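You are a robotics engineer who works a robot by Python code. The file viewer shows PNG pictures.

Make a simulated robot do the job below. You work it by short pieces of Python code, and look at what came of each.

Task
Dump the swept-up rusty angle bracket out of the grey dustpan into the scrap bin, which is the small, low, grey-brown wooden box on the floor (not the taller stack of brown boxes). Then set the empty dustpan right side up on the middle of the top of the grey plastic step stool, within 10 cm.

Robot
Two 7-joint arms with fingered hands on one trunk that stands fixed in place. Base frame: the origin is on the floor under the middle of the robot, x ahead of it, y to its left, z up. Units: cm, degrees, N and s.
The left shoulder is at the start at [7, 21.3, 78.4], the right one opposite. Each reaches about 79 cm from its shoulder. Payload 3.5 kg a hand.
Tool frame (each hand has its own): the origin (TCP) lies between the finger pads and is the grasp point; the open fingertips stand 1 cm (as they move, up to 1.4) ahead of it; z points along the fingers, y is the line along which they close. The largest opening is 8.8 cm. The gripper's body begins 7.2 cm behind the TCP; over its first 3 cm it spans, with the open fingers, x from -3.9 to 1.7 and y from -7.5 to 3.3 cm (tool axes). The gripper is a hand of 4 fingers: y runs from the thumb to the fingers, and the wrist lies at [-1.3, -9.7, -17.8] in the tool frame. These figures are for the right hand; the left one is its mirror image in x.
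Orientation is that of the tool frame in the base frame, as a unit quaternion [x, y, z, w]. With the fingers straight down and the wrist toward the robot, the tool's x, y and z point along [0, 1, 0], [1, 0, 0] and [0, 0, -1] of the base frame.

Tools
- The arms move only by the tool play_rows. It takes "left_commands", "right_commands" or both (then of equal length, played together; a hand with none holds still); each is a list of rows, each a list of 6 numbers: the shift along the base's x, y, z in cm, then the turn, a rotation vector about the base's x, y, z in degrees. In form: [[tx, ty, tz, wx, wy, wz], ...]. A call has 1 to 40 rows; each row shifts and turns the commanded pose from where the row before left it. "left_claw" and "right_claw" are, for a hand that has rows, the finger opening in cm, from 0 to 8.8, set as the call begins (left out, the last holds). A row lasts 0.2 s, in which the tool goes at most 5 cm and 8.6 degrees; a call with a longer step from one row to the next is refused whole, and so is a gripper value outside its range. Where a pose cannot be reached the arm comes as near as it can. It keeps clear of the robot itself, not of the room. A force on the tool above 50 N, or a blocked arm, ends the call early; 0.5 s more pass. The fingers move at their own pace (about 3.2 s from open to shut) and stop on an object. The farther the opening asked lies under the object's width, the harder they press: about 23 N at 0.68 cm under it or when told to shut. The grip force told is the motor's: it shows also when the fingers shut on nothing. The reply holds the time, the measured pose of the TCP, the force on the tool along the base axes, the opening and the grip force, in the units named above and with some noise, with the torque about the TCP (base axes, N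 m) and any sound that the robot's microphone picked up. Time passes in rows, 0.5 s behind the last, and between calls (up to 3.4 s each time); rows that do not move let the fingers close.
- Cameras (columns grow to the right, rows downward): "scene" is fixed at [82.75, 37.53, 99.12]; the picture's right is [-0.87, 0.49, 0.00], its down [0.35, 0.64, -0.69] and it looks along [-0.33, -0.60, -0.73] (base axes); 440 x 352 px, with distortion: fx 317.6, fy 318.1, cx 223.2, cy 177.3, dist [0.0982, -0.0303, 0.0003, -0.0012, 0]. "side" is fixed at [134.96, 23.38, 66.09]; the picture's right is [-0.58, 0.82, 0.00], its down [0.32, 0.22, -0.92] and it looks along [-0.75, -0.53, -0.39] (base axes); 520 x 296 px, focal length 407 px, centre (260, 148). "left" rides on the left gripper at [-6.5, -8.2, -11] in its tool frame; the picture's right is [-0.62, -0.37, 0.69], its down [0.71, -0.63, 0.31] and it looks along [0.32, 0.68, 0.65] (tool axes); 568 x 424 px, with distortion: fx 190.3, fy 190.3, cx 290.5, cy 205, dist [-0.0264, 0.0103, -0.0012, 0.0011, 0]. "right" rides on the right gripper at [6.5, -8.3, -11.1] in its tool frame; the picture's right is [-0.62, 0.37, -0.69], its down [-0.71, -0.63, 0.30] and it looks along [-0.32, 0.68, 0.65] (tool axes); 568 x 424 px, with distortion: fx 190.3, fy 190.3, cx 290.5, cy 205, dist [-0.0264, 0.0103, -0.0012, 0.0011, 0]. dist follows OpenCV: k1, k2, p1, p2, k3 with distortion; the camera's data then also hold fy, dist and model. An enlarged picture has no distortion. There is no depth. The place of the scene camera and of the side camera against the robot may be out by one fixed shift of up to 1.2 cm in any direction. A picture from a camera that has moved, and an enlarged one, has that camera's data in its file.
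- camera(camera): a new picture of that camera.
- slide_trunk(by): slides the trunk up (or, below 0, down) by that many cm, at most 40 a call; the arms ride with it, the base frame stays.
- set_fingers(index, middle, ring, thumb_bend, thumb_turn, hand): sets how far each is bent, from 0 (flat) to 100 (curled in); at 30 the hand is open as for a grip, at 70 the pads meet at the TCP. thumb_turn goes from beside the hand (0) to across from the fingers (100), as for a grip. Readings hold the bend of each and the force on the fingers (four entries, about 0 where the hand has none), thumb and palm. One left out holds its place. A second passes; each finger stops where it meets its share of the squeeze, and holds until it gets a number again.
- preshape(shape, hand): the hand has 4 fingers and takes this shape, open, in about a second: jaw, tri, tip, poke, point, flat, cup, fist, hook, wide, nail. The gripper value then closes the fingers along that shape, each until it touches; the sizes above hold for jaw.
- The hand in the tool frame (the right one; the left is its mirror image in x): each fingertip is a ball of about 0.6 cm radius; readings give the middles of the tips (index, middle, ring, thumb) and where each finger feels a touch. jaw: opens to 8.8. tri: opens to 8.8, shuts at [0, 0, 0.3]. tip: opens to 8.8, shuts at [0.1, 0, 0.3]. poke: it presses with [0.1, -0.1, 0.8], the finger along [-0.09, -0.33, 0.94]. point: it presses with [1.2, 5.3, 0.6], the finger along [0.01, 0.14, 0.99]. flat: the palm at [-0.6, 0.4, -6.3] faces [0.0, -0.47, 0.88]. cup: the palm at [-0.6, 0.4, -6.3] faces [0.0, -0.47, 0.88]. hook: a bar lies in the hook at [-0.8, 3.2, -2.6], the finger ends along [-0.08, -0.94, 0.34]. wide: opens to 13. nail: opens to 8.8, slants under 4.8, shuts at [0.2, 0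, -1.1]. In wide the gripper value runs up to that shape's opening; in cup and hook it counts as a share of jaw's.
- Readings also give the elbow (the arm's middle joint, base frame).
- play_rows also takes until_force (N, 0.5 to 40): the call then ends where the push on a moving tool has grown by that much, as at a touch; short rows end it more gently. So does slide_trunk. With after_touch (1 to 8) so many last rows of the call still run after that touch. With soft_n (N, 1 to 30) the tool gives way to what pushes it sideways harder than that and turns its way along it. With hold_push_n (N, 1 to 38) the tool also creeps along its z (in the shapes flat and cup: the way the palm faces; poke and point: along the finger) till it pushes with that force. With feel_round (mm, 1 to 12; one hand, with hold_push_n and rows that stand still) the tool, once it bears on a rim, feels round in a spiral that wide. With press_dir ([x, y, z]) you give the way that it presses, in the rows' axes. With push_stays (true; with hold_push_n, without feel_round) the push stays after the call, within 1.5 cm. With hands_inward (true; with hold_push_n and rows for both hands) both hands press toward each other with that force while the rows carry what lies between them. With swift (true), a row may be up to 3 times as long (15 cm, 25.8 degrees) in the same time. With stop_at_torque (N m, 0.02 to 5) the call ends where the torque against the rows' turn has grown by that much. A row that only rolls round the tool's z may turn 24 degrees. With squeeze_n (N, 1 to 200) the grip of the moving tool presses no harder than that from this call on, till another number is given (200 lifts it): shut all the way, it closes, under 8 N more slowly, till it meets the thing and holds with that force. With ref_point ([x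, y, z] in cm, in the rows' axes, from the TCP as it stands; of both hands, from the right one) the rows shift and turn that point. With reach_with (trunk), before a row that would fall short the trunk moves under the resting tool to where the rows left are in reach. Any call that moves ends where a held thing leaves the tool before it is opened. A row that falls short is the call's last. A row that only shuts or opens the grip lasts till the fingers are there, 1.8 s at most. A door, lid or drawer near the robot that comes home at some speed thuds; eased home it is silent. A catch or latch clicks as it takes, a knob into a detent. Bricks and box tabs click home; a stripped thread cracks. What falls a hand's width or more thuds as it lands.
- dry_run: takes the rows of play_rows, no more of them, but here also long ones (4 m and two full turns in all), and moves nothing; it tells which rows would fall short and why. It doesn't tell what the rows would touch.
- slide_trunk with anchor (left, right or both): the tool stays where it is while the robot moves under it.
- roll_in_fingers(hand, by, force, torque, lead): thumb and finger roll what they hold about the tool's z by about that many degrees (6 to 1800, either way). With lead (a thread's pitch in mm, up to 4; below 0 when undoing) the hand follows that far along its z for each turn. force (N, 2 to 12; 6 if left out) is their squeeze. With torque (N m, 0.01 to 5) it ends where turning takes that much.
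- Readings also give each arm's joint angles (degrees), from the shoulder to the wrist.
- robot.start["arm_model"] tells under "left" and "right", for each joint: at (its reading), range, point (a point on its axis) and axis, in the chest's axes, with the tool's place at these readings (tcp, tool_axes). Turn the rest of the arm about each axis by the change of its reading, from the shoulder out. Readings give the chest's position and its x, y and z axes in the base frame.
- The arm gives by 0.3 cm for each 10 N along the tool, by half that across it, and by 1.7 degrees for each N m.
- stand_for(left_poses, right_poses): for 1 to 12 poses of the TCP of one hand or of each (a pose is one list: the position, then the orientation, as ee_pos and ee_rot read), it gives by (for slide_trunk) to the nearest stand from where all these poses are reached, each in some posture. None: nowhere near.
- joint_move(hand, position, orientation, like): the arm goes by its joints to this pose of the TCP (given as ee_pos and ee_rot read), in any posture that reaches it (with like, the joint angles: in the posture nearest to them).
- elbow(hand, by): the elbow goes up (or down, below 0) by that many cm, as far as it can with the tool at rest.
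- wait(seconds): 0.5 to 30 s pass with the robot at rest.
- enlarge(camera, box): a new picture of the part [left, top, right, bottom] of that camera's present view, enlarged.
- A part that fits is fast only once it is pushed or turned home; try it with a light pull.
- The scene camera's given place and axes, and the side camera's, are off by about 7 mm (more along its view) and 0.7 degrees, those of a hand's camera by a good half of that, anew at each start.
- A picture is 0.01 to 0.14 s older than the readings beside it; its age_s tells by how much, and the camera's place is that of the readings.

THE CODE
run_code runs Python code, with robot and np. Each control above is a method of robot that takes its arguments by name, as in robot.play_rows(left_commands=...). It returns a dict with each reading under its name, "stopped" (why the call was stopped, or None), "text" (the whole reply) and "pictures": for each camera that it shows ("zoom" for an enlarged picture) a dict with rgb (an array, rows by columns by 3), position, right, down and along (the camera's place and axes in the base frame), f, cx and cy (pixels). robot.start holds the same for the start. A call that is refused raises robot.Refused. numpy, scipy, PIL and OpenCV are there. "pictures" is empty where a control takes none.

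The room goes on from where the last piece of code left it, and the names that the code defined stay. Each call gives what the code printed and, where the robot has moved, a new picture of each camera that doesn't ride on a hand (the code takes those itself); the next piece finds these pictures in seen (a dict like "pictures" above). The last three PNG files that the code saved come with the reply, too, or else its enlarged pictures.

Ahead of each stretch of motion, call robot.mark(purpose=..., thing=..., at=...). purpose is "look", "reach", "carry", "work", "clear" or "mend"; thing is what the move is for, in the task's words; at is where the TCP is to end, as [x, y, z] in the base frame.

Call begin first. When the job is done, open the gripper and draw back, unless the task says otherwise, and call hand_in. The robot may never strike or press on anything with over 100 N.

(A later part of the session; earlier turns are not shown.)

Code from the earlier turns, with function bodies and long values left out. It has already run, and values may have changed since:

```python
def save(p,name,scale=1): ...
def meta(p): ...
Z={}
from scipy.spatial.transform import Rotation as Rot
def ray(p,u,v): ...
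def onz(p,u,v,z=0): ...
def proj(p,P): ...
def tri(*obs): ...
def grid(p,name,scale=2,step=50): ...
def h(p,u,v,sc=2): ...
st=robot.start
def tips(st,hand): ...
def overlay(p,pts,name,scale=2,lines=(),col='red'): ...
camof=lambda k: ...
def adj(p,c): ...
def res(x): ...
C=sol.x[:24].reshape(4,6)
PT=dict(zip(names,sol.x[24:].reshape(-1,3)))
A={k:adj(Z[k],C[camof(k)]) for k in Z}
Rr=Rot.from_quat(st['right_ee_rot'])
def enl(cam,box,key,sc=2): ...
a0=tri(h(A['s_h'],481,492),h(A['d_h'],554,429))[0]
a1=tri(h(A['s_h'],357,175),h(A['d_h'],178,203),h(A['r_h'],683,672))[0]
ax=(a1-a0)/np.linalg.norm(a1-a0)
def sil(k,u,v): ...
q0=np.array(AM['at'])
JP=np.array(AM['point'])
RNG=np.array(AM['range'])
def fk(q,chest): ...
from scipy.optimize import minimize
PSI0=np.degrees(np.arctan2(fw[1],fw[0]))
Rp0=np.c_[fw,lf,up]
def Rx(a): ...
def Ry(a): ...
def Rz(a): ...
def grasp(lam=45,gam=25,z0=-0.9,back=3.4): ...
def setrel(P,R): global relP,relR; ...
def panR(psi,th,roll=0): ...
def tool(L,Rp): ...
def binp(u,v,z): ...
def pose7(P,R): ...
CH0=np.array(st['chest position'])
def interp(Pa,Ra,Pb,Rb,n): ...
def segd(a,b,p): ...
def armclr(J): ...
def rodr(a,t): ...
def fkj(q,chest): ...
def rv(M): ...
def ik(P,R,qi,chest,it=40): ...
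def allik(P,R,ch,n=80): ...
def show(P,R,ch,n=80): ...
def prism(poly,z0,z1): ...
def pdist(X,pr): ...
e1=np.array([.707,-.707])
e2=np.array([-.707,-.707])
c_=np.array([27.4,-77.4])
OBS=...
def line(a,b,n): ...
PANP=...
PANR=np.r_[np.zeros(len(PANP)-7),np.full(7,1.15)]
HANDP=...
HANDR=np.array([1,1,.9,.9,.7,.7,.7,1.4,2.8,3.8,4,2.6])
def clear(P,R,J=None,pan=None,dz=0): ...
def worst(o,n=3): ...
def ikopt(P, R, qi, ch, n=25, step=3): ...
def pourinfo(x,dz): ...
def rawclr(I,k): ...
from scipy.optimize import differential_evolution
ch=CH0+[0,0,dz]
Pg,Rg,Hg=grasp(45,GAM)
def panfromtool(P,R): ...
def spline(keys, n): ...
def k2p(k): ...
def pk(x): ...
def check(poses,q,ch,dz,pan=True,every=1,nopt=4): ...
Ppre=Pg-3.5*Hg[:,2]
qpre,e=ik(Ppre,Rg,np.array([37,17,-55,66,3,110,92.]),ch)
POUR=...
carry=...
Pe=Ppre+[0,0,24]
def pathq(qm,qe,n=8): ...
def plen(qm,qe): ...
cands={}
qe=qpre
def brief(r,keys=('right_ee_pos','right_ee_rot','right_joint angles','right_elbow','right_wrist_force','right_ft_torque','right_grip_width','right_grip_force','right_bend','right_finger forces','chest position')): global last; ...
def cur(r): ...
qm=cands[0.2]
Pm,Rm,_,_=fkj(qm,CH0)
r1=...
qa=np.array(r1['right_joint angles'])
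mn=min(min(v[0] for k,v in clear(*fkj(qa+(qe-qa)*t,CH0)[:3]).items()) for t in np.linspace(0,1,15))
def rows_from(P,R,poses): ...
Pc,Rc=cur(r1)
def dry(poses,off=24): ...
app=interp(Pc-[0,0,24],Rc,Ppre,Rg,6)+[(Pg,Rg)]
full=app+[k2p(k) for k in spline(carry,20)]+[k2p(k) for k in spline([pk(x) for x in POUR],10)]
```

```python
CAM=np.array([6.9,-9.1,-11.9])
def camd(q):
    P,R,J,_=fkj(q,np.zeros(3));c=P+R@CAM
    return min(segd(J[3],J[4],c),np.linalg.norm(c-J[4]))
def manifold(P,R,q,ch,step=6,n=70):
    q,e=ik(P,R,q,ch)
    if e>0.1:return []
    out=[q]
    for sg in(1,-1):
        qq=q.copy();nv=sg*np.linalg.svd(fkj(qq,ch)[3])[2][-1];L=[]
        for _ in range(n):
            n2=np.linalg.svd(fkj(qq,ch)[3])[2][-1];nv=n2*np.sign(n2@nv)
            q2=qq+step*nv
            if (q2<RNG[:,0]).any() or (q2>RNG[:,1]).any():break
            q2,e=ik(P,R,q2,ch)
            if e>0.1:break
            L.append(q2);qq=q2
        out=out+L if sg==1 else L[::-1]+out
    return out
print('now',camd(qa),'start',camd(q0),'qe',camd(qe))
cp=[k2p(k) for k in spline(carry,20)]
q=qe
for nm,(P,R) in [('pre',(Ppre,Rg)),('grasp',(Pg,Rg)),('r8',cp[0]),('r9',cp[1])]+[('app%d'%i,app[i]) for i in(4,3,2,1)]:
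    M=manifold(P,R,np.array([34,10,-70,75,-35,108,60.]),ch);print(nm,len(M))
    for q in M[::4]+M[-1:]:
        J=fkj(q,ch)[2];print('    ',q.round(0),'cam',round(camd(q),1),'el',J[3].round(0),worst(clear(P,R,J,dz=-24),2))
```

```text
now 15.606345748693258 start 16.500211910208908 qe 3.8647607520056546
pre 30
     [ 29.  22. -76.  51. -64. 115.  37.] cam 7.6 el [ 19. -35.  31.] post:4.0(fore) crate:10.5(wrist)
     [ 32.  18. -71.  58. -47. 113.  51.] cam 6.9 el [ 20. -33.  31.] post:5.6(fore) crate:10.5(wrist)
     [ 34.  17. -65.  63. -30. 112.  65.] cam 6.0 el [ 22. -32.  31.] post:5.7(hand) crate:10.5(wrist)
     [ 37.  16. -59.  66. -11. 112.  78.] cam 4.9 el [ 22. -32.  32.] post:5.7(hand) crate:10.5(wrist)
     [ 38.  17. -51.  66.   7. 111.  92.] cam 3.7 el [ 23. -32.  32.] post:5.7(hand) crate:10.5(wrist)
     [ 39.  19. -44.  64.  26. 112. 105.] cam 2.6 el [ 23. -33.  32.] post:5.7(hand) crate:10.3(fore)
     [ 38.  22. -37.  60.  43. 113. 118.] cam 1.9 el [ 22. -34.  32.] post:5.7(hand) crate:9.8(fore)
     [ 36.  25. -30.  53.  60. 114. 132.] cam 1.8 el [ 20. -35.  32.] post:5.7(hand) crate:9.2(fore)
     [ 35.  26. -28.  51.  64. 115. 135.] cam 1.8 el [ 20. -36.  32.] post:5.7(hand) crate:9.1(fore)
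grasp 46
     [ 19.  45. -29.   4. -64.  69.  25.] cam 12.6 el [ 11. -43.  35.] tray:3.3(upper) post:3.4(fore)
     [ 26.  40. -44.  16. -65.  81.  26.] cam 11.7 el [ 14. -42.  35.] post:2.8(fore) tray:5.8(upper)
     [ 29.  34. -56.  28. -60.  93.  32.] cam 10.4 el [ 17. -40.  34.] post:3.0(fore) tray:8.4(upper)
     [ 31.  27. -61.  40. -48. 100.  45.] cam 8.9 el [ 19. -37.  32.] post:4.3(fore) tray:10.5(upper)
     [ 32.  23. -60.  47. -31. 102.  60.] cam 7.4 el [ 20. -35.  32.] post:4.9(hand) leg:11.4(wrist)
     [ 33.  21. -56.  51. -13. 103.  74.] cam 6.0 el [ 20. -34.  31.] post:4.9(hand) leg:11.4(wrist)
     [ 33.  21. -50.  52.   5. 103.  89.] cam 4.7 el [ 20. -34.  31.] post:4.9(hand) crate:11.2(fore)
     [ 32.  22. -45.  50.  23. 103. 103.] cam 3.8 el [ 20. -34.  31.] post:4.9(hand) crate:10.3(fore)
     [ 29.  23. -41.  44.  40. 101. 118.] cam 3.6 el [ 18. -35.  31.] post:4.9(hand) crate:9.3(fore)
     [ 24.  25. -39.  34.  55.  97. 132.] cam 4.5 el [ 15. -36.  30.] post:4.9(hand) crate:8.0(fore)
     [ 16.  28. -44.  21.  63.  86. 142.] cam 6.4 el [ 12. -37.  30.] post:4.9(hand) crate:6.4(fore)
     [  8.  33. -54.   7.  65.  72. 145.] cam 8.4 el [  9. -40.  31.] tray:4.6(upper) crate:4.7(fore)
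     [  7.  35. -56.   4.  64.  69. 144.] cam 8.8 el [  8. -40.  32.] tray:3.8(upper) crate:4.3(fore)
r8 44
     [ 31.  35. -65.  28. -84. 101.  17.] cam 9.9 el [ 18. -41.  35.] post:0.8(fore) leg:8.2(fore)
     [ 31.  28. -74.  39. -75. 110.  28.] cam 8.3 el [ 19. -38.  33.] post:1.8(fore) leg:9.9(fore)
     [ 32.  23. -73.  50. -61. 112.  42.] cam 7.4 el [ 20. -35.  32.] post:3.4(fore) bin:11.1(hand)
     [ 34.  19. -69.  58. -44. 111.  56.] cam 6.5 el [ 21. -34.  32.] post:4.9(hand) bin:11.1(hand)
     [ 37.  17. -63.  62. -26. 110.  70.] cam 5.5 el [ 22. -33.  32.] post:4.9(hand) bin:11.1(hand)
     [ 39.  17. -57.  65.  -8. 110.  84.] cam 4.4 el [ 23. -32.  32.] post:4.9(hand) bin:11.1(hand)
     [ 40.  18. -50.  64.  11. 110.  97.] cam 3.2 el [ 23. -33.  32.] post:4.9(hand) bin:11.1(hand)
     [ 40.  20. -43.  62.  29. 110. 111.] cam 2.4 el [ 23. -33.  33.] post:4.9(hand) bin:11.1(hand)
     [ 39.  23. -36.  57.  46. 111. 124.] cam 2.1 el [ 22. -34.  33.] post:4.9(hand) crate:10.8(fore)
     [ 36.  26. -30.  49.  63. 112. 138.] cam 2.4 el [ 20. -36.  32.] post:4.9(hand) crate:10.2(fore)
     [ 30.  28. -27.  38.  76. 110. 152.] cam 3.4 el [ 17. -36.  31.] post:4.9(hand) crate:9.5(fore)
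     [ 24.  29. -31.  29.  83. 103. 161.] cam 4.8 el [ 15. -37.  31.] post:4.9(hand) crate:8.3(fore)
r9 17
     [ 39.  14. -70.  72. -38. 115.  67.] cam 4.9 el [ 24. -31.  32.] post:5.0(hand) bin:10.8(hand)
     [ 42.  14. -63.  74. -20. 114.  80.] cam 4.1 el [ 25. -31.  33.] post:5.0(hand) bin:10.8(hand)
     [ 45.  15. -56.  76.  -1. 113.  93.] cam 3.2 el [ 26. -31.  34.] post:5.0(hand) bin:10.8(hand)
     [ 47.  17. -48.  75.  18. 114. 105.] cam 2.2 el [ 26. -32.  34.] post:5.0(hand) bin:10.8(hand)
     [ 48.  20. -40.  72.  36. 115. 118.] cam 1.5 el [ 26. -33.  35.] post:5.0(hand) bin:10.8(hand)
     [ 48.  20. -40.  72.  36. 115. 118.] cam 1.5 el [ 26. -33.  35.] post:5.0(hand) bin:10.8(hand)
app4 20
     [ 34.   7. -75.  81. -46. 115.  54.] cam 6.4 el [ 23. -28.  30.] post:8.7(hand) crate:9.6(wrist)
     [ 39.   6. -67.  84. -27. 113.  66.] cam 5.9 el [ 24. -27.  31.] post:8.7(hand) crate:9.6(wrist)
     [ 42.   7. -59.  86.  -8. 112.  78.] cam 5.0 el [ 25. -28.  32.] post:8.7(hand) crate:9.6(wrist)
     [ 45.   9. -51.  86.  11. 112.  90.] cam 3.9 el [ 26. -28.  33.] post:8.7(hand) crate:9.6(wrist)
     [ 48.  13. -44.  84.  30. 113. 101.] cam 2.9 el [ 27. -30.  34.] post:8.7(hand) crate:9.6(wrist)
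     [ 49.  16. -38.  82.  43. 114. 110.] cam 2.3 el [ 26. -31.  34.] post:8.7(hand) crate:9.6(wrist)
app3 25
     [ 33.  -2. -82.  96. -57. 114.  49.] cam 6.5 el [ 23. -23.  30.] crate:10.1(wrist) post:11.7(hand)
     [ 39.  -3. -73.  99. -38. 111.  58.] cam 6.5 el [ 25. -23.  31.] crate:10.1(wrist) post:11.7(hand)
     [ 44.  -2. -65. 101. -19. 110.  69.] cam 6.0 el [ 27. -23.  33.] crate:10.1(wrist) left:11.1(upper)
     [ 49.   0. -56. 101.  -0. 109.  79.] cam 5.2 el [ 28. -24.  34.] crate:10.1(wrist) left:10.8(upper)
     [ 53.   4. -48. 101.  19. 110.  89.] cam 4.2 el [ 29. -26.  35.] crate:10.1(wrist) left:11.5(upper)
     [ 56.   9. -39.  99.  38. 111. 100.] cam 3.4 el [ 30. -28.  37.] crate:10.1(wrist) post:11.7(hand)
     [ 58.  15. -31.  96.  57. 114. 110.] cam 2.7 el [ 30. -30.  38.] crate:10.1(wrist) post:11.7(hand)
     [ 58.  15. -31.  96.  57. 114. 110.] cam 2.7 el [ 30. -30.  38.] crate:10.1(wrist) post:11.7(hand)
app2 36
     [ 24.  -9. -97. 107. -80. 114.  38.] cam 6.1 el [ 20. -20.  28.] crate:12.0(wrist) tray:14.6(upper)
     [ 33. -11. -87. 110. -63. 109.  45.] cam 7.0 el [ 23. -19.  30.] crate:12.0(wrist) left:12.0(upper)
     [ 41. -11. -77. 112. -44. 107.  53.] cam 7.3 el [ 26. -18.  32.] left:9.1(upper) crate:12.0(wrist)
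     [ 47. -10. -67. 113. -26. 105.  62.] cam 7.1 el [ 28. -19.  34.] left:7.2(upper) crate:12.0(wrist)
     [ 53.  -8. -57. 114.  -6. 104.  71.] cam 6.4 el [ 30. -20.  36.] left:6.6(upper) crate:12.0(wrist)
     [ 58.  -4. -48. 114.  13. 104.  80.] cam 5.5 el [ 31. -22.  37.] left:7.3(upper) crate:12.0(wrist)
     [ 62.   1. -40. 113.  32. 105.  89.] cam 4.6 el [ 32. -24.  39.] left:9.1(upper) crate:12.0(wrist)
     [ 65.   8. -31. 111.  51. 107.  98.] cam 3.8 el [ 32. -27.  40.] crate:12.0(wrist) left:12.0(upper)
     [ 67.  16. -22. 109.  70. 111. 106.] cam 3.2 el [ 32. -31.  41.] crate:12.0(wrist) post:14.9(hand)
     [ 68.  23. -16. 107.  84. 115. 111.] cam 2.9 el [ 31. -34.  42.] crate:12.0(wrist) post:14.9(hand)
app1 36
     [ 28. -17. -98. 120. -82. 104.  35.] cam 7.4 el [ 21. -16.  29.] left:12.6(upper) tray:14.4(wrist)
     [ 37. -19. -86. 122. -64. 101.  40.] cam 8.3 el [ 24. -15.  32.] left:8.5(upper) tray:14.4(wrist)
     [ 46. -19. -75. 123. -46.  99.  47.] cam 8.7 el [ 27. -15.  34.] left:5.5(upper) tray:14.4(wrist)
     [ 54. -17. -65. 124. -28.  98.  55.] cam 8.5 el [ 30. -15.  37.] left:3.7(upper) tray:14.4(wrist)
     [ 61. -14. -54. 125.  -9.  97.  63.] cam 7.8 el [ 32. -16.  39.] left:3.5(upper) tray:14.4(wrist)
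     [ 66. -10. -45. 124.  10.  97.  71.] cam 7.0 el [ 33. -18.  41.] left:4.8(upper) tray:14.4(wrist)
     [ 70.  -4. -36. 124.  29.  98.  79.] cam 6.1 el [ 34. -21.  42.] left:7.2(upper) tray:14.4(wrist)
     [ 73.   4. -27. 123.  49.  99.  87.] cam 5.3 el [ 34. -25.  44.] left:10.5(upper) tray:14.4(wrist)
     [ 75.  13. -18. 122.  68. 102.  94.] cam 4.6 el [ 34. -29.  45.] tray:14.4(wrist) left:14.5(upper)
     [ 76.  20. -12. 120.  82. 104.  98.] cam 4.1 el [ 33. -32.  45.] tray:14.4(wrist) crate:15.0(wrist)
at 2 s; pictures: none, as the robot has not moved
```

```python
def z0for(lam,gap=0.0):
    l=np.radians(lam);n=np.array([-.88*np.sin(l),-.47*np.cos(l),.88*np.cos(l)]);n/=np.linalg.norm(n)
    return (1.15+gap-3.9*n[0]+0.4*n[1])/n[2]-6.3
def summ(P,R,dz):
    ch=CH0+[0,0,dz];M=manifold(P,R,np.array([38,15,-55,65,-25,95,60.]),ch,step=8,n=25)
    ok=[]
    for q in M:
        if camd(q)>=8 and (q>RNG[:,0]+5).all() and (q<RNG[:,1]-5).all() and -10<q[6]<130:
            c=clear(P,R,fkj(q,ch)[2],dz=dz)
            if min(v[0] for v in c.values())>3: ok.append(q)
    if not ok: return '   --    '
    ok=np.array(ok);return f'j5 {ok[:,4].min():.0f}..{ok[:,4].max():.0f} el{ok[:,3].max():.0f}'
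for lam in(36,40,45):
  for gam in(0,8,16):
    for dz_ in(-19,-22):
        P_,R_,H_=grasp(lam,gam,z0for(lam),3.8);W=P_+R_@[-1.3,-9.7,-17.8]
        print(lam,gam,dz_,'reach',np.linalg.norm(W-CH0-[0,0,dz_]-JP[1]).round(1),'post',clear(P_,R_)['post'][0],'| grasp',summ(P_,R_,dz_),'| +2',summ(P_+[0,0,2],R_,dz_),'| +4',summ(P_+[0,0,4],R_,dz_),'| yaw15',summ(P_+[5,-3,4],Rz(-15)@R_,dz_),'| yaw30',summ(P_+[10,-5,8],Rz(-30)@R_,dz_))
```

```text
36 0 -19 reach 55.8 post 5.2 | grasp j5 -62..-27 el47 | +2 j5 -71..-34 el54 | +4 j5 -75..-48 el57 | yaw15 j5 -59..-27 el59 | yaw30 j5 -51..8 el71
36 0 -22 reach 53.5 post 5.2 | grasp j5 -73..-41 el55 | +2 j5 -76..-54 el58 | +4 j5 -73..-68 el60 | yaw15 j5 -61..-41 el66 | yaw30 j5 -56..-35 el76
36 8 -19 reach 56.4 post 5.7 | grasp j5 -56..-17 el45 | +2 j5 -70..-25 el53 | +4 j5 -77..-33 el59 | yaw15 j5 -64..-22 el59 | yaw30 j5 -52..21 el72
36 8 -22 reach 54.1 post 5.7 | grasp j5 -74..-32 el55 | +2 j5 -66..-40 el60 | +4 j5 -70..-53 el63 | yaw15 j5 -70..-31 el67 | yaw30 j5 -56..-23 el78
36 16 -19 reach 57.4 post 6.2 | grasp j5 -45..45 el39 | +2 j5 -62..-21 el48 | +4 j5 -76..-23 el56 | yaw15 j5 -66..-12 el58 | yaw30 j5 -55..37 el71
36 16 -22 reach 55.0 post 6.2 | grasp j5 -69..-22 el53 | +2 j5 -79..-30 el59 | +4 j5 -71..-38 el64 | yaw15 j5 -73..-21 el67 | yaw30 j5 -60..-11 el79
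40 0 -19 reach 56.6 post 4.4 | grasp j5 -48..-32 el39 | +2 j5 -50..-40 el46 | +4 j5 -76..-53 el50 | yaw15 j5 -62..-33 el54 | yaw30 j5 -51..-26 el68
40 0 -22 reach 54.4 post 4.4 | grasp j5 -74..-47 el48 | +2 j5 -78..-60 el51 | +4    --     | yaw15 j5 -64..-47 el61 | yaw30 j5 -59..-40 el73
40 8 -19 reach 57.3 post 4.9 | grasp j5 -46..-22 el37 | +2 j5 -63..-31 el46 | +4 j5 -76..-39 el52 | yaw15 j5 -66..-29 el54 | yaw30 j5 -56..-20 el69
40 8 -22 reach 55.0 post 4.9 | grasp j5 -70..-38 el48 | +2 j5 -79..-46 el54 | +4 j5 -65..-65 el53 | yaw15 j5 -72..-38 el63 | yaw30 j5 -57..-29 el76
40 16 -19 reach 58.2 post 5.5 | grasp j5 -33..-12 el31 | +2 j5 -53..-21 el42 | +4 j5 -68..-30 el50 | yaw15 j5 -67..-19 el53 | yaw30 j5 -60..-10 el69
40 16 -22 reach 55.9 post 5.5 | grasp j5 -61..-28 el46 | +2 j5 -75..-37 el52 | +4 j5 -66..-50 el55 | yaw15 j5 -75..-28 el62 | yaw30 j5 -65..-18 el76
45 0 -19 reach 57.7 post 3.4 | grasp j5 -40..-30 el29 | +2    --     | +4    --     | yaw15    --     | yaw30    --    
45 0 -22 reach 55.5 post 3.4 | grasp    --     | +2    --     | +4    --     | yaw15    --     | yaw30    --    
45 8 -19 reach 58.4 post 4.0 | grasp j5 -30..-25 el22 | +2 j5 -50..-36 el34 | +4 j5 -49..-45 el42 | yaw15    --     | yaw30 j5 -60..-27 el65
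45 8 -22 reach 56.2 post 4.0 | grasp j5 -47..-43 el37 | +2 j5 -51..-51 el44 | +4    --     | yaw15    --     | yaw30 j5 -61..-36 el71
45 16 -19 reach 59.4 post 4.5 | grasp    --     | +2 j5 -39..-26 el30 | +4 j5 -57..-35 el40 | yaw15 j5 -59..-25 el45 | yaw30 j5 -64..-23 el64
45 16 -22 reach 57.1 post 4.5 | grasp j5 -49..-28 el37 | +2 j5 -56..-42 el42 | +4 j5 -56..-56 el45 | yaw15 j5 -76..-40 el54 | yaw30 j5 -69..-32 el71
at 2 s; pictures: none, as the robot has not moved
```

```python
LAM,GAM,dz=38,14,-20;ch=CH0+[0,0,dz];Z0=z0for(LAM);print('z0',Z0)
Pg,Rg,Hg=grasp(LAM,GAM,Z0,3.9);setrel(Pg,Rg);print(Pg)
OBS['rackin']=prism([c_+5.5*e2,c_+42*e1+5.5*e2,c_+42*e1+40*e2,c_+40*e2],-1,200)
for T in(15,30,45,55,63):
    def obj(x):
        I=pourinfo(x,dz)
        c=np.r_[(I['tilt']-T)*.5,(10-abs(I['a']))*.5,2.3-np.abs(I['uv'][:,1]),6.5-np.abs(I['uv'][:,0]),55.3-I['reach'],rawclr(I,'bin')-3]
        m=min(rawclr(I,'post')-1,rawclr(I,'leg')-1,rawclr(I,'shelf'),rawclr(I,'rackin'))
        return -min(m,4)+0.25*x[5]+0.02*abs(x[2])+0.05*I['reach']+10*np.maximum(0,-c).sum()
    o=differential_evolution(obj,[(-85,0),(T-15,T+5),(-5,35),(-8,8),(-3,6),(15,22)],seed=1,maxiter=120,popsize=10,polish=False,tol=1e-4)
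    I=pourinfo(o.x,dz);q,e=ik(I['P'],I['R'],np.array([105,15,-40,55,30,-50,65.]),ch)
    print(T,o.x.round(1),'reach',I['reach'].round(1),'a',I['a'].round(0),I['uv'].round(1).tolist(),q.round(0),round(e,2),round(camd(q),1),worst(clear(I['P'],I['R'],None,(I['L'],I['Rp']),dz),4))
```

```text
z0 -1.88326813723378
[ 31.90123986 -47.60729993   2.83440919]
15 [-70.9  15.   -1.1   1.9   4.5  15.9] reach 55.3 a -4.0 [[3.9, 2.3], [3.4, 1.7]] [ 84.  13. -24.  41.  47. -66. 104.] 0.01 17.3 bin:3.0(pan) post:5.0(pan) shelf:6.0(pan) leg:10.5(pan)
30 [-51.7  30.   -0.    2.6   3.5  15.7] reach 52.5 a -0.0 [[5.3, 2.3], [5.3, 2.3]] [102.  21. -29.  62.  35. -46.  80.] 0.0 16.8 bin:3.0(pan) shelf:4.1(pan) post:5.0(hand) leg:6.0(pan)
45 [-25.5  45.    0.    3.2   2.2  22. ] reach 55.3 a 0.0 [[6.2, 2.3], [6.2, 2.3]] [111.  30. -47.  52.  17. -47.  47.] 0.01 15.6 shelf:4.0(pan) rackin:4.0(pan) post:6.0(pan) leg:6.7(hand)
55 [-37.1  56.4  15.4  -3.5  -0.1  22. ] reach 54.7 a 10.0 [[-0.6, 0.4], [-0.7, 2.3]] [106.  23. -55.  55.  19. -53.  41.] 0.01 15.3 shelf:3.6(pan) rackin:3.6(pan) leg:4.6(pan) post:4.7(pan)
63 [-0.  67.8 17.  -2.6 -0.8 17. ] reach 55.0 a 7.0 [[-0.5, 1.4], [-1.4, 2.3]] [103.  30. -58.  54.   1. -21.  21.] 0.01 14.9 bin:3.0(pan) shelf:4.0(pan) rackin:4.4(pan) post:5.0(pan)
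at 2 s; pictures: none, as the robot has not moved
```

```python
def pourpath(v,ts):
    K=v.reshape(3,5);out=[]
    for t in ts:
        k=(1-t)**2*K[0]+2*t*(1-t)*K[1]+t*t*K[2];out.append(np.r_[k[0],10+52*t,k[1:]])
    return out
def obj(v):
    tot=0
    for x in pourpath(v,np.linspace(0,1,7)):
        I=pourinfo(x,dz);X=np.vstack([I['P']+HANDP@I['R'].T,I['L']+PANP@I['Rp'].T]);rr=np.r_[HANDR,PANR]
        cl={k:(pdist(X,OBS[k])-rr).min() for k in('post','leg','shelf','rackin','bin')}
        c=np.r_[(9-abs(I['a']))*.5,2.2-np.abs(I['uv'][:,1]),6.5-np.abs(I['uv'][:,0]),55.5-I['reach'],cl['bin']-3.2,cl['post']-4.5,cl['leg']-4.5,cl['shelf']-3.2,cl['rackin']-3.2]
        tot+=0.1*x[5]+0.001*x[2]**2+3*(np.maximum(0,-c)**2).sum()
    return tot
v0=np.array([[-68,0,3,4.2,17],[-52,0,4,3.5,17],[-15,12,-2,0,19]],float).ravel()
o=minimize(obj,v0,method='L-BFGS-B',options=dict(maxiter=80));VP=o.x;print(o.fun,VP.reshape(3,5).round(1))
for x in pourpath(VP,np.linspace(0,1,7)):
    I=pourinfo(x,dz);print(x.round(1),'tilt',I['tilt'].round(),'reach',I['reach'].round(1),'a',I['a'].round(0),I['uv'].round(1).tolist(),worst(clear(I['P'],I['R'],None,(I['L'],I['Rp']),dz),4))
x0=pourpath(VP,[0])[0];over=np.r_[x0[0],0,0,x0[3],x0[4],x0[5]+3]
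carry=[np.r_[Pg,PSI0,0,0],np.r_[Pg+[.8,-.2,2.5],PSI0-4,-1,0],np.r_[Pg+[5,-2.5,6],60,-3,0],[42,-53,12,42,-3,0],[50,-57,22,5,-3,0],[50,-57,26,-35,-3,0],pk(over)]
Ppre=Pg-4*Hg[:,2]
app=interp(Pc+[0,0,dz],Rc,Ppre+[0,0,1],Rg,6)+[(Pg,Rg)]
cp=[k2p(k) for k in spline(carry,22)];pp=[k2p(pk(x)) for x in pourpath(VP,np.linspace(0,1,9))]
print('full:',dry(app+cp+pp,-dz))
def check(poses,q,ch,dz,pan=True,every=1,nopt=0):
    for i,(P,R) in enumerate(poses):
        q,e=ikopt(P,R,q,ch,n=nopt);J=fkj(q,ch)[2]
        if i%every==0 or i==len(poses)-1: print(i,P.round(0),q.round(0),round(e,1),'cam',round(camd(q),1),'el',J[3].round(0),worst(clear(P,R,J,panfromtool(P,R) if pan else None,dz)))
    return q
q=check(app,qa,ch,dz,pan=False);q=check(cp+pp,q,ch,dz)
```

```text
15.238758346298138 [[-67.2  -1.6   4.5   4.5  16.2]
 [-68.   -1.7   4.1   2.   24.3]
 [ -9.   17.4  -0.9  -0.9  20.8]]
[-67.2  10.   -1.6   4.5   4.5  16.2] tilt 10.0 reach 55.5 a -9.0 [[6.6, 2.3], [5.5, 0.9]] bin:3.2(pan) post:5.4(pan) shelf:6.4(pan) leg:11.6(pan)
[-65.8  18.7  -1.1   4.3   3.7  18.6] tilt 19.0 reach 55.0 a -3.0 [[6.5, 1.7], [6.1, 1.2]] post:4.4(pan) shelf:5.5(pan) bin:5.7(pan) leg:10.5(pan)
[-61.1  27.3   0.5   3.7   2.8  20.3] tilt 27.0 reach 54.9 a 1.0 [[6.3, 1.2], [6.4, 1.4]] shelf:4.1(pan) post:4.4(pan) bin:7.6(pan) leg:8.4(pan)
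[-53.1  36.    3.1   2.9   1.9  21.4] tilt 36.0 reach 55.1 a 4.0 [[5.8, 0.9], [6.1, 1.7]] shelf:3.2(pan) leg:5.1(pan) post:6.3(hand) rackin:8.2(pan)
[-41.7  44.7   6.8   1.9   1.   21.9] tilt 45.0 reach 55.6 a 7.0 [[4.9, 0.8], [5.1, 2.1]] shelf:3.1(pan) leg:4.6(pan) post:4.9(pan) rackin:6.2(pan)
[-27.   53.3  11.6   0.6   0.   21.6] tilt 54.0 reach 55.6 a 9.0 [[3.5, 0.9], [3.2, 2.5]] rackin:3.1(pan) shelf:3.3(pan) leg:7.1(hand) post:7.6(pan)
[-9.  62.  17.4 -0.9 -0.9 20.8] tilt 63.0 reach 54.8 a 9.0 [[1.4, 0.9], [0.4, 2.4]] rackin:3.0(pan) shelf:4.1(pan) post:5.9(pan) bin:6.4(pan)
full: every row is in reach
0 [ 28. -39.  19.] [ 57. -21. -70. 131. -67.  88.  16.] 0.0 cam 12.2 el [ 30. -14.  42.] left:2.7(upper) tray:13.7(wrist) crate:19.1(wrist)
1 [ 29. -41.  16.] [ 45. -18. -78. 121. -62.  96.  33.] 0.0 cam 9.9 el [ 27. -15.  38.] left:6.0(upper) tray:13.0(wrist) crate:15.8(wrist)
2 [ 29. -42.  14.] [ 40. -11. -79. 109. -59. 102.  39.] 0.0 cam 8.8 el [ 25. -19.  36.] left:9.4(upper) crate:13.1(wrist) tray:14.0(wrist)
3 [ 30. -44.  12.] [ 37.  -3. -78.  96. -57. 106.  41.] 0.0 cam 8.3 el [ 24. -23.  35.] crate:11.2(wrist) post:12.4(hand) left:13.0(upper)
4 [ 30. -45.  10.] [ 35.   7. -74.  79. -55. 106.  42.] 0.0 cam 8.3 el [ 23. -28.  35.] post:9.4(hand) crate:10.4(wrist) bin:14.8(hand)
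5 [ 31. -47.   8.] [ 34.  18. -67.  57. -50. 102.  43.] 0.0 cam 8.8 el [ 21. -33.  35.] post:6.0(fore) crate:10.8(wrist) bin:12.5(hand)
6 [ 32. -48.   3.] [ 30.  28. -50.  34. -39.  84.  45.] 0.0 cam 10.4 el [ 18. -37.  36.] post:5.6(hand) tray:9.8(upper) bin:11.6(hand)
0 [ 33. -48.   6.] [ 36.  25. -55.  46. -49.  90.  41.] 0.0 cam 10.2 el [ 21. -36.  37.] post:5.2(fore) stoolB:10.8(pan) bin:11.1(hand)
1 [ 34. -49.   7.] [ 40.  24. -55.  52. -52.  89.  41.] 0.0 cam 10.0 el [ 23. -35.  38.] post:4.7(fore) stoolB:7.4(pan) bin:9.8(hand)
2 [ 36. -50.   9.] [ 45.  24. -52.  56. -53.  86.  42.] 0.0 cam 10.2 el [ 24. -36.  39.] post:4.3(fore) stoolB:4.4(pan) bin:8.2(hand)
3 [ 38. -51.  10.] [ 51.  24. -49.  61. -53.  81.  42.] 0.0 cam 10.6 el [ 26. -35.  41.] post:4.4(fore) stoolB:5.0(pan) bin:7.1(hand)
4 [ 40. -52.  11.] [ 57.  25. -43.  65. -50.  76.  41.] 0.0 cam 11.2 el [ 28. -36.  43.] post:4.8(fore) stoolB:5.4(pan) bin:6.3(hand)
5 [ 42. -53.  12.] [ 64.  27. -38.  70. -45.  70.  41.] 0.0 cam 11.6 el [ 29. -36.  46.] stoolB:5.1(pan) post:5.6(fore) bin:6.0(hand)
6 [ 43. -54.  13.] [ 72.  28. -33.  75. -39.  65.  42.] 0.0 cam 12.0 el [ 30. -37.  48.] stoolB:4.0(pan) bin:6.0(pan) post:6.7(fore)
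7 [ 45. -55.  15.] [ 80.  31. -27.  79. -31.  61.  42.] 0.0 cam 12.2 el [ 31. -38.  52.] stoolB:2.5(pan) stoolT:6.0(pan) bin:6.1(pan)
8 [ 47. -55.  17.] [ 87.  34. -21.  82. -21.  56.  43.] 0.0 cam 12.4 el [ 31. -39.  55.] stoolB:3.7(pan) stoolT:4.9(pan) bin:7.1(pan)
9 [ 48. -56.  19.] [ 94.  37. -15.  85.  -9.  52.  44.] 0.0 cam 12.6 el [ 30. -40.  58.] stoolB:6.7(pan) bin:6.9(pan) stoolT:7.2(pan)
10 [ 49. -57.  20.] [99. 40. -8. 86.  4. 50. 47.] 0.0 cam 12.6 el [ 30. -41.  59.] bin:7.1(pan) stoolB:9.8(pan) stoolT:9.9(pan)
11 [ 50. -57.  22.] [102.  43.   1.  87.  18.  48.  51.] 0.0 cam 12.4 el [ 29. -41.  60.] bin:7.5(pan) stoolT:12.6(pan) stoolB:12.8(pan)
12 [ 50. -57.  23.] [102.  45.  11.  86.  34.  48.  57.] 0.0 cam 12.2 el [ 28. -42.  60.] bin:8.0(pan) post:13.8(pan) stoolB:15.3(pan)
13 [ 50. -57.  24.] [100.  45.  20.  84.  49.  45.  64.] 0.0 cam 12.0 el [ 29. -42.  60.] bin:8.7(pan) post:14.7(pan) stoolB:16.9(pan)
14 [ 50. -57.  25.] [97. 43. 28. 79. 62. 41. 72.] 0.0 cam 12.0 el [ 30. -41.  59.] bin:9.5(pan) post:15.5(hand) tray:17.2(upper)
15 [ 50. -57.  26.] [94. 40. 33. 72. 70. 35. 77.] 0.0 cam 12.4 el [ 31. -39.  58.] bin:10.2(pan) post:16.0(hand) tray:17.2(upper)
16 [ 50. -57.  26.] [91. 36. 36. 63. 76. 28. 79.] 0.0 cam 13.0 el [ 32. -37.  57.] bin:10.6(pan) post:16.4(hand) tray:17.2(upper)
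17 [ 50. -57.  26.] [87. 31. 38. 52. 80. 21. 79.] 0.0 cam 13.5 el [ 33. -35.  55.] bin:10.5(pan) post:15.1(pan) tray:17.2(upper)
18 [ 49. -57.  25.] [82. 26. 39. 39. 83. 14. 77.] 0.0 cam 14.1 el [ 34. -33.  53.] bin:10.1(pan) post:13.0(pan) tray:17.2(upper)
19 [ 48. -57.  25.] [75. 20. 32. 21. 84.  0. 73.] 0.0 cam 15.1 el [ 34. -30.  49.] bin:9.2(pan) post:10.4(pan) shelf:13.9(pan)
20 [ 46. -57.  24.] [ 71.  13.  -4.  21.  76. -39.  87.] 0.0 cam 16.8 el [ 33. -28.  47.] post:7.8(pan) bin:8.1(pan) shelf:10.0(pan)
21 [ 44. -57.  22.] [ 69.  12. -19.  23.  67. -58.  99.] 0.0 cam 17.3 el [ 33. -28.  46.] post:5.4(pan) shelf:6.4(pan) bin:6.5(pan)
22 [ 44. -58.  23.] [ 73.  15. -19.  24.  61. -63.  92.] 0.0 cam 17.1 el [ 33. -30.  48.] bin:3.2(pan) post:5.4(pan) shelf:6.4(pan)
23 [ 44. -59.  28.] [ 81.  18. -20.  29.  63. -64.  81.] 0.0 cam 16.9 el [ 34. -31.  52.] post:4.7(pan) bin:5.1(pan) shelf:5.7(pan)
24 [ 43. -61.  32.] [ 88.  20. -23.  33.  62. -65.  70.] 0.0 cam 16.5 el [ 34. -33.  55.] post:4.0(pan) shelf:4.8(pan) bin:6.8(pan)
25 [ 42. -63.  35.] [ 94.  23. -27.  36.  58. -66.  60.] 0.0 cam 16.0 el [ 34. -34.  58.] shelf:3.8(pan) post:5.0(pan) leg:7.7(pan)
26 [ 40. -66.  38.] [ 98.  26. -32.  38.  53. -64.  50.] 0.0 cam 15.6 el [ 33. -35.  60.] shelf:3.2(pan) leg:5.1(pan) post:6.3(hand)
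27 [ 39. -70.  40.] [101.  28. -35.  39.  47. -60.  40.] 0.0 cam 15.1 el [ 32. -37.  61.] shelf:3.1(pan) leg:3.7(pan) post:5.2(pan)
28 [ 38. -73.  42.] [104.  30. -38.  41.  41. -52.  30.] 0.0 cam 14.7 el [ 31. -38.  62.] shelf:3.2(pan) rackin:4.4(pan) post:5.6(pan)
29 [ 37. -76.  43.] [108.  32. -40.  46.  33. -40.  19.] 0.0 cam 14.4 el [ 30. -39.  64.] rackin:2.7(pan) shelf:3.4(pan) leg:6.8(pan)
30 [ 38. -79.  43.] [113.  34. -43.  53.  24. -24.   8.] 0.0 cam 14.5 el [ 29. -39.  66.] rackin:3.0(pan) shelf:4.1(pan) post:5.9(pan)
at 2 s; pictures: scene, side
```

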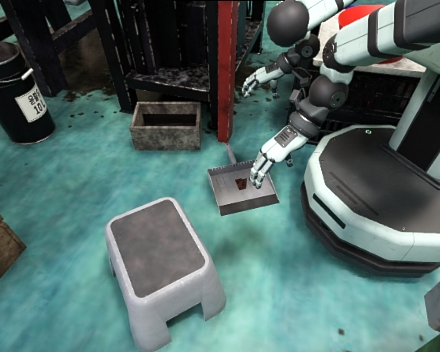

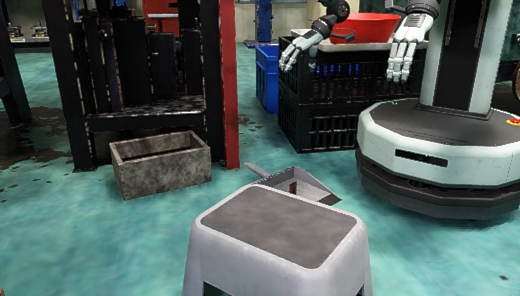

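```python
Ppre=Pg+[0,0,3.0]
M=[q for q in manifold(Ppre,Rg,np.array([34,20,-60,52,-35,95,52.]),ch,step=3) if camd(q)>8.6 and -60<q[4]<0]
qe=max(M,key=lambda q:q[4]);print(qe.round(1),camd(qe))
ok=True
for t in np.linspace(0,1,9):
    q=qa+(qe-qa)*t;P,R,J,_=fkj(q,CH0);c=clear(P,R,J);print(P.round(0),round(camd(q),1),worst(c));ok&=min(v[0] for v in c.values())>4.5
if ok:
    robot.mark(purpose='reach',thing='grey dustpan handle',at=Pg.round(1).tolist())
    r2=robot.joint_move(hand='right',position=(Ppre-[0,0,dz]).tolist(),orientation=Rot.from_matrix(Rg).as_quat().tolist(),like=qe.tolist());brief(r2)
    pr=robot.camera(camera='right')['pictures']['right']
    overlay(pr,[a0,PT['hole'],PT['backF'],PT['backN'],PT['lipF'],PT['binTFR']],'a.png',2)
```

```text
[ 34.5  20.3 -60.2  51.9 -35.7  95.8  52.8] 8.695551471281227
[ 28. -38.  41.] 15.6 left:7.3(upper) tray:18.8(hand) post:21.1(hand)
[ 29. -41.  38.] 15.0 left:7.9(upper) tray:15.9(wrist) post:18.8(hand)
[ 31. -43.  36.] 14.4 left:8.6(upper) tray:13.4(wrist) post:16.5(hand)
[ 32. -45.  33.] 13.6 left:10.1(upper) tray:11.9(wrist) post:14.3(hand)
[ 33. -47.  31.] 12.8 tray:11.6(wrist) post:12.1(hand) left:12.2(upper)
[ 33. -48.  30.] 11.8 post:9.8(hand) tray:12.1(wrist) crate:12.8(wrist)
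[ 33. -48.  28.] 10.8 post:7.9(hand) crate:12.1(wrist) tray:13.1(wrist)
[ 33. -48.  27.] 9.8 post:6.5(hand) crate:11.8(wrist) leg:14.4(wrist)
[ 32. -48.  26.] 8.7 post:5.6(hand) crate:11.7(wrist) leg:12.7(wrist)
t 5.5 stopped: None
   right_ee_pos [31.91, -47.66, 25.87]
   right_ee_rot [0.72, 0.624, 0.292, -0.088]
   right_joint angles [34.7, 20.6, -61.2, 52.0, -39.0, 96.4, 50.5]
   right_elbow [21.18, -34.06, 55.78]
   right_wrist_force [0.4, -0.8, 0.0]
   right_ft_torque [0.0, 0.0, 0.03]
   right_grip_width 8.76
   right_grip_force 0.1
   right_bend [30.0, 30.0, 30.0, 30.0, 97.0]
   right_finger forces [0.0, 0.0, 0.0, 0.0, 0.1, 0.1]
   chest position [0.16, -0.24, 78.49]
at 6 s; pictures: scene, side, a.png
```

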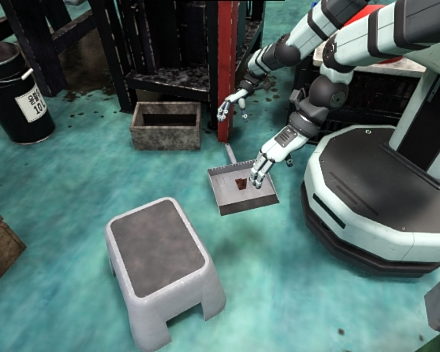

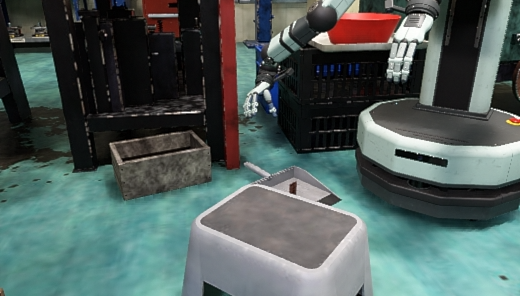

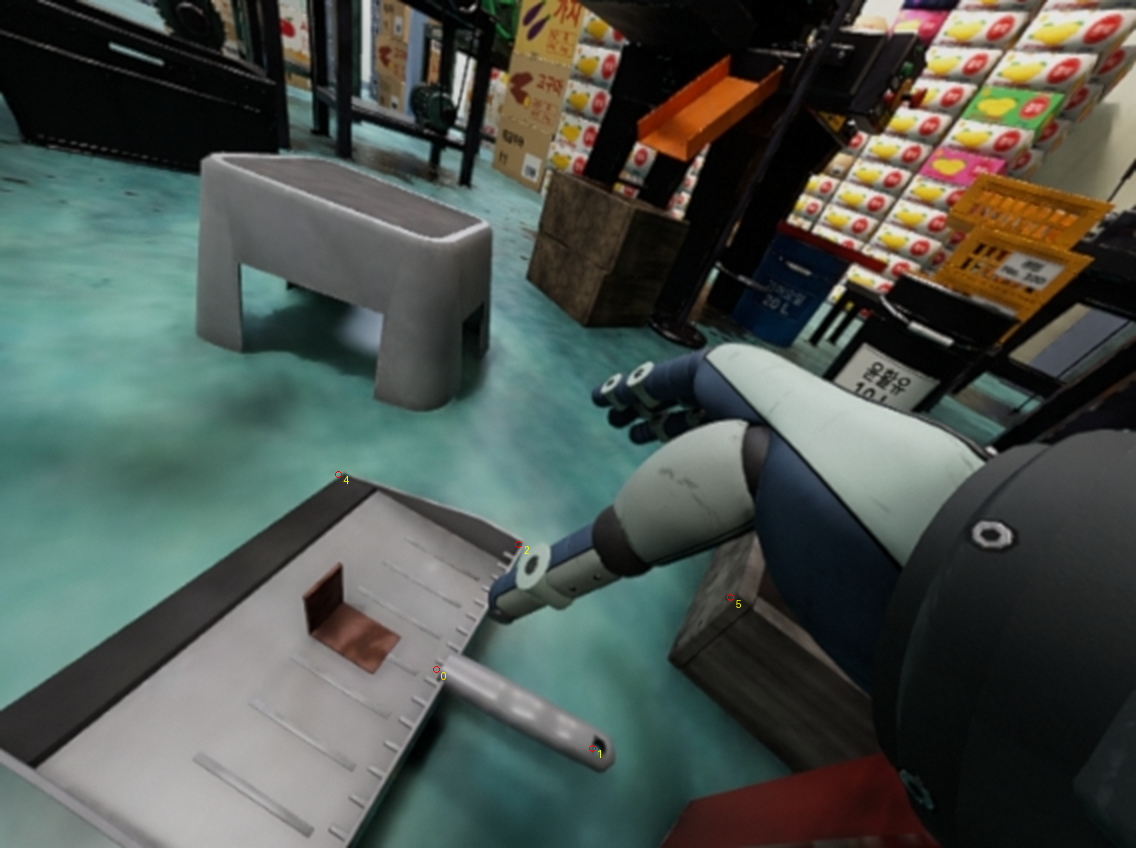

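```python
P2,R2=cur(r2)
TOOLR={}
def shot(box,key,state,sc=2):
    p=robot.enlarge(camera='right',box=[int(b) for b in box])['pictures']['zoom'] if box else robot.camera(camera='right')['pictures']['right']
    Z[key]=p;TOOLR[key]=cur(state)[1];A[key]=adjk(key,C);save(p,key+'.png',sc);return A[key]
def adjk(k,C):
    c=C[camof(k)]
    if k in TOOLR:
        M=TOOLR[k]@Rr.as_matrix().T;c=np.r_[M@c[:3],M@c[3:]]
    return adj(Z[k],c)
shot([130,220,400,424],'r_2',r2);shot([80,60,280,215],'r_2s',r2)
enl('side',[205,40,345,125],'d_rh2')
overlay(A['r_2'],[a0,PT['hole'],PT['backF'],PT['brTN'],PT['brTF'],PT['lipF'],PT['binTFR'],PT['binBFR']],'a.png',2)
overlay(A['r_2s'],[PT[k] for k in('stN1','stN2','stF1','stF2')]+[[67.5,-26,22],[85.2,-26.3,22],[85,-1.1,22],[67.5,-1.2,22]],'b.png',2)
overlay(A['d_rh2'],tips(r2,'right'),'c.png',2)
```

```text
at 6 s; pictures: a.png, b.png, c.png
```

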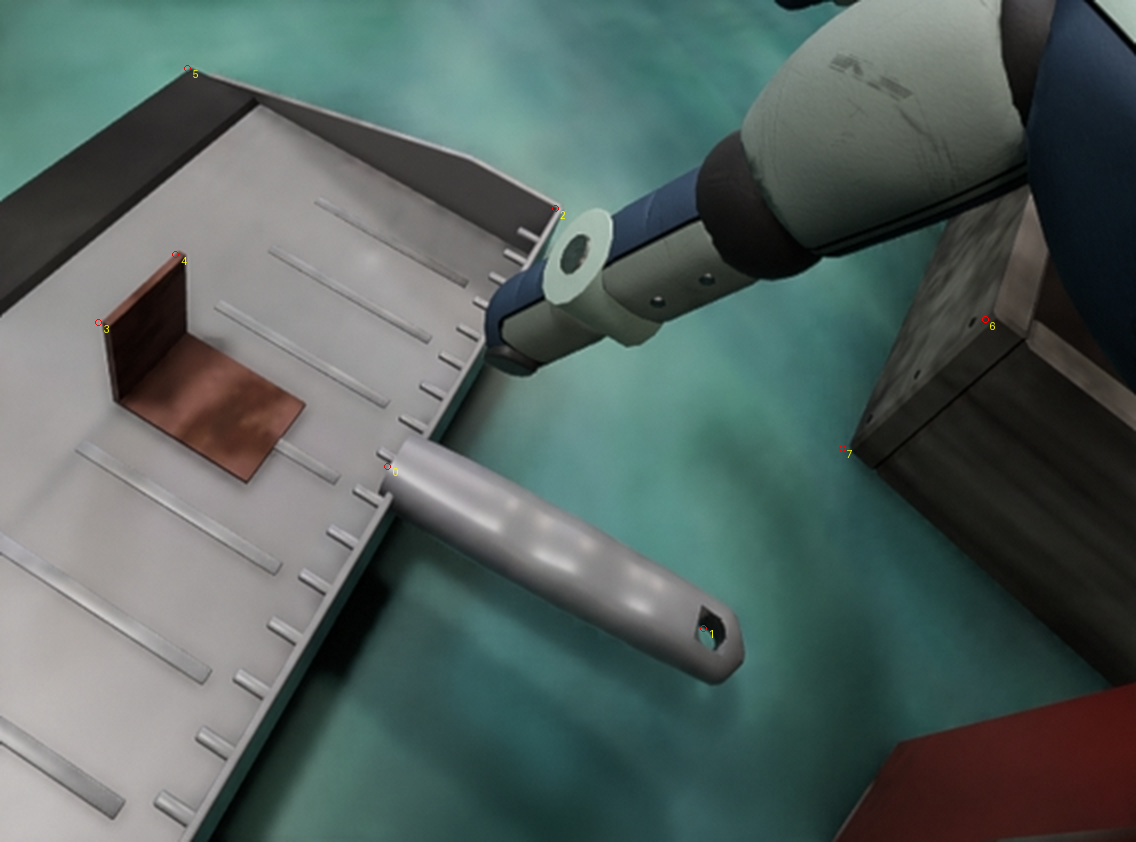

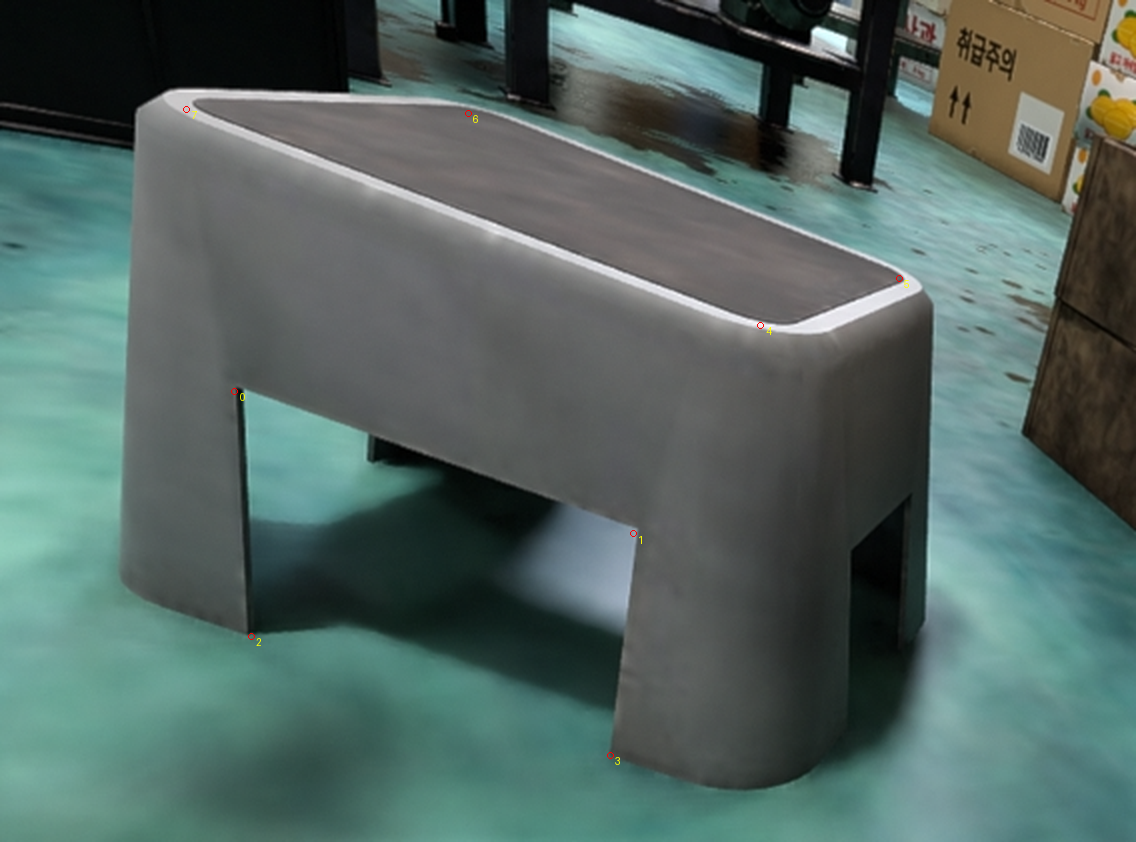

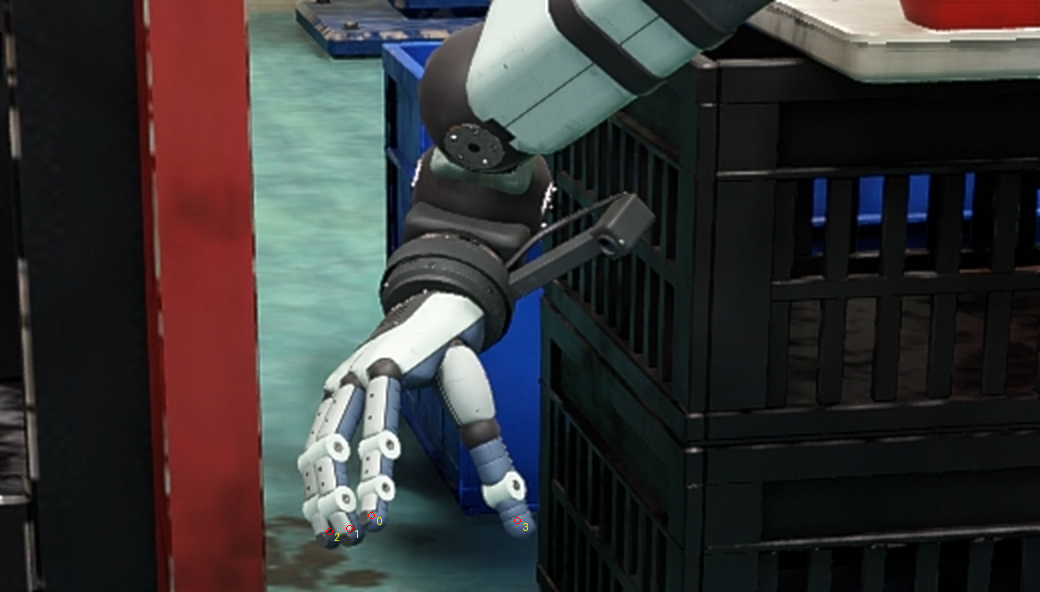

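```python
G=a0+3.9*ax
print('tips rel G at pre',[(Rp0.T@(t-[0,0,20]-G)).round(1).tolist() for t in tips(r2,'right')])
robot.mark(purpose='reach',thing='grey dustpan handle',at=Pg.round(1).tolist())
r3=robot.slide_trunk(by=-20);brief(r3);print(r3['left_ee_pos'])
shot([200,150,440,330],'r_3',r3);enl('side',[225,115,335,190],'d_3');enl('scene',[195,110,295,190],'s_3')
hl=[line(a0,a1,5)]
overlay(A['r_3'],np.vstack([tips(r3,'right'),a0,PT['hole'],PT['backF'],G]),'a.png',2,hl)
overlay(A['d_3'],np.vstack([tips(r3,'right'),G]),'b.png',2);overlay(A['s_3'],np.vstack([tips(r3,'right'),G]),'c.png',2)
```

```text
tips rel G at pre [[1.6, -5.1, 2.8], [0.5, -5.5, 2.0], [-0.9, -5.6, 1.5], [1.0, 4.5, 0.3]]
t 8.5 stopped: None
   right_ee_pos [31.84, -47.58, 5.81]
   right_ee_rot [0.72, 0.624, 0.292, -0.088]
   right_joint angles [34.8, 20.1, -61.0, 53.1, -36.0, 96.7, 53.1]
   right_elbow [21.26, -34.03, 35.66]
   right_wrist_force [0.9, -0.4, 0.4]
   right_ft_torque [0.0, 0.01, 0.0]
   right_grip_width 8.76
   right_grip_force 0.1
   right_bend [30.0, 30.0, 30.0, 30.0, 97.0]
   right_finger forces [0.0, 0.0, 0.0, 0.1, 0.0, 0.1]
   chest position [0.14, 0.02, 58.45]
[48.74, -1.58, 27.62]
at 8 s; pictures: scene, side, a.png, b.png, c.png
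```

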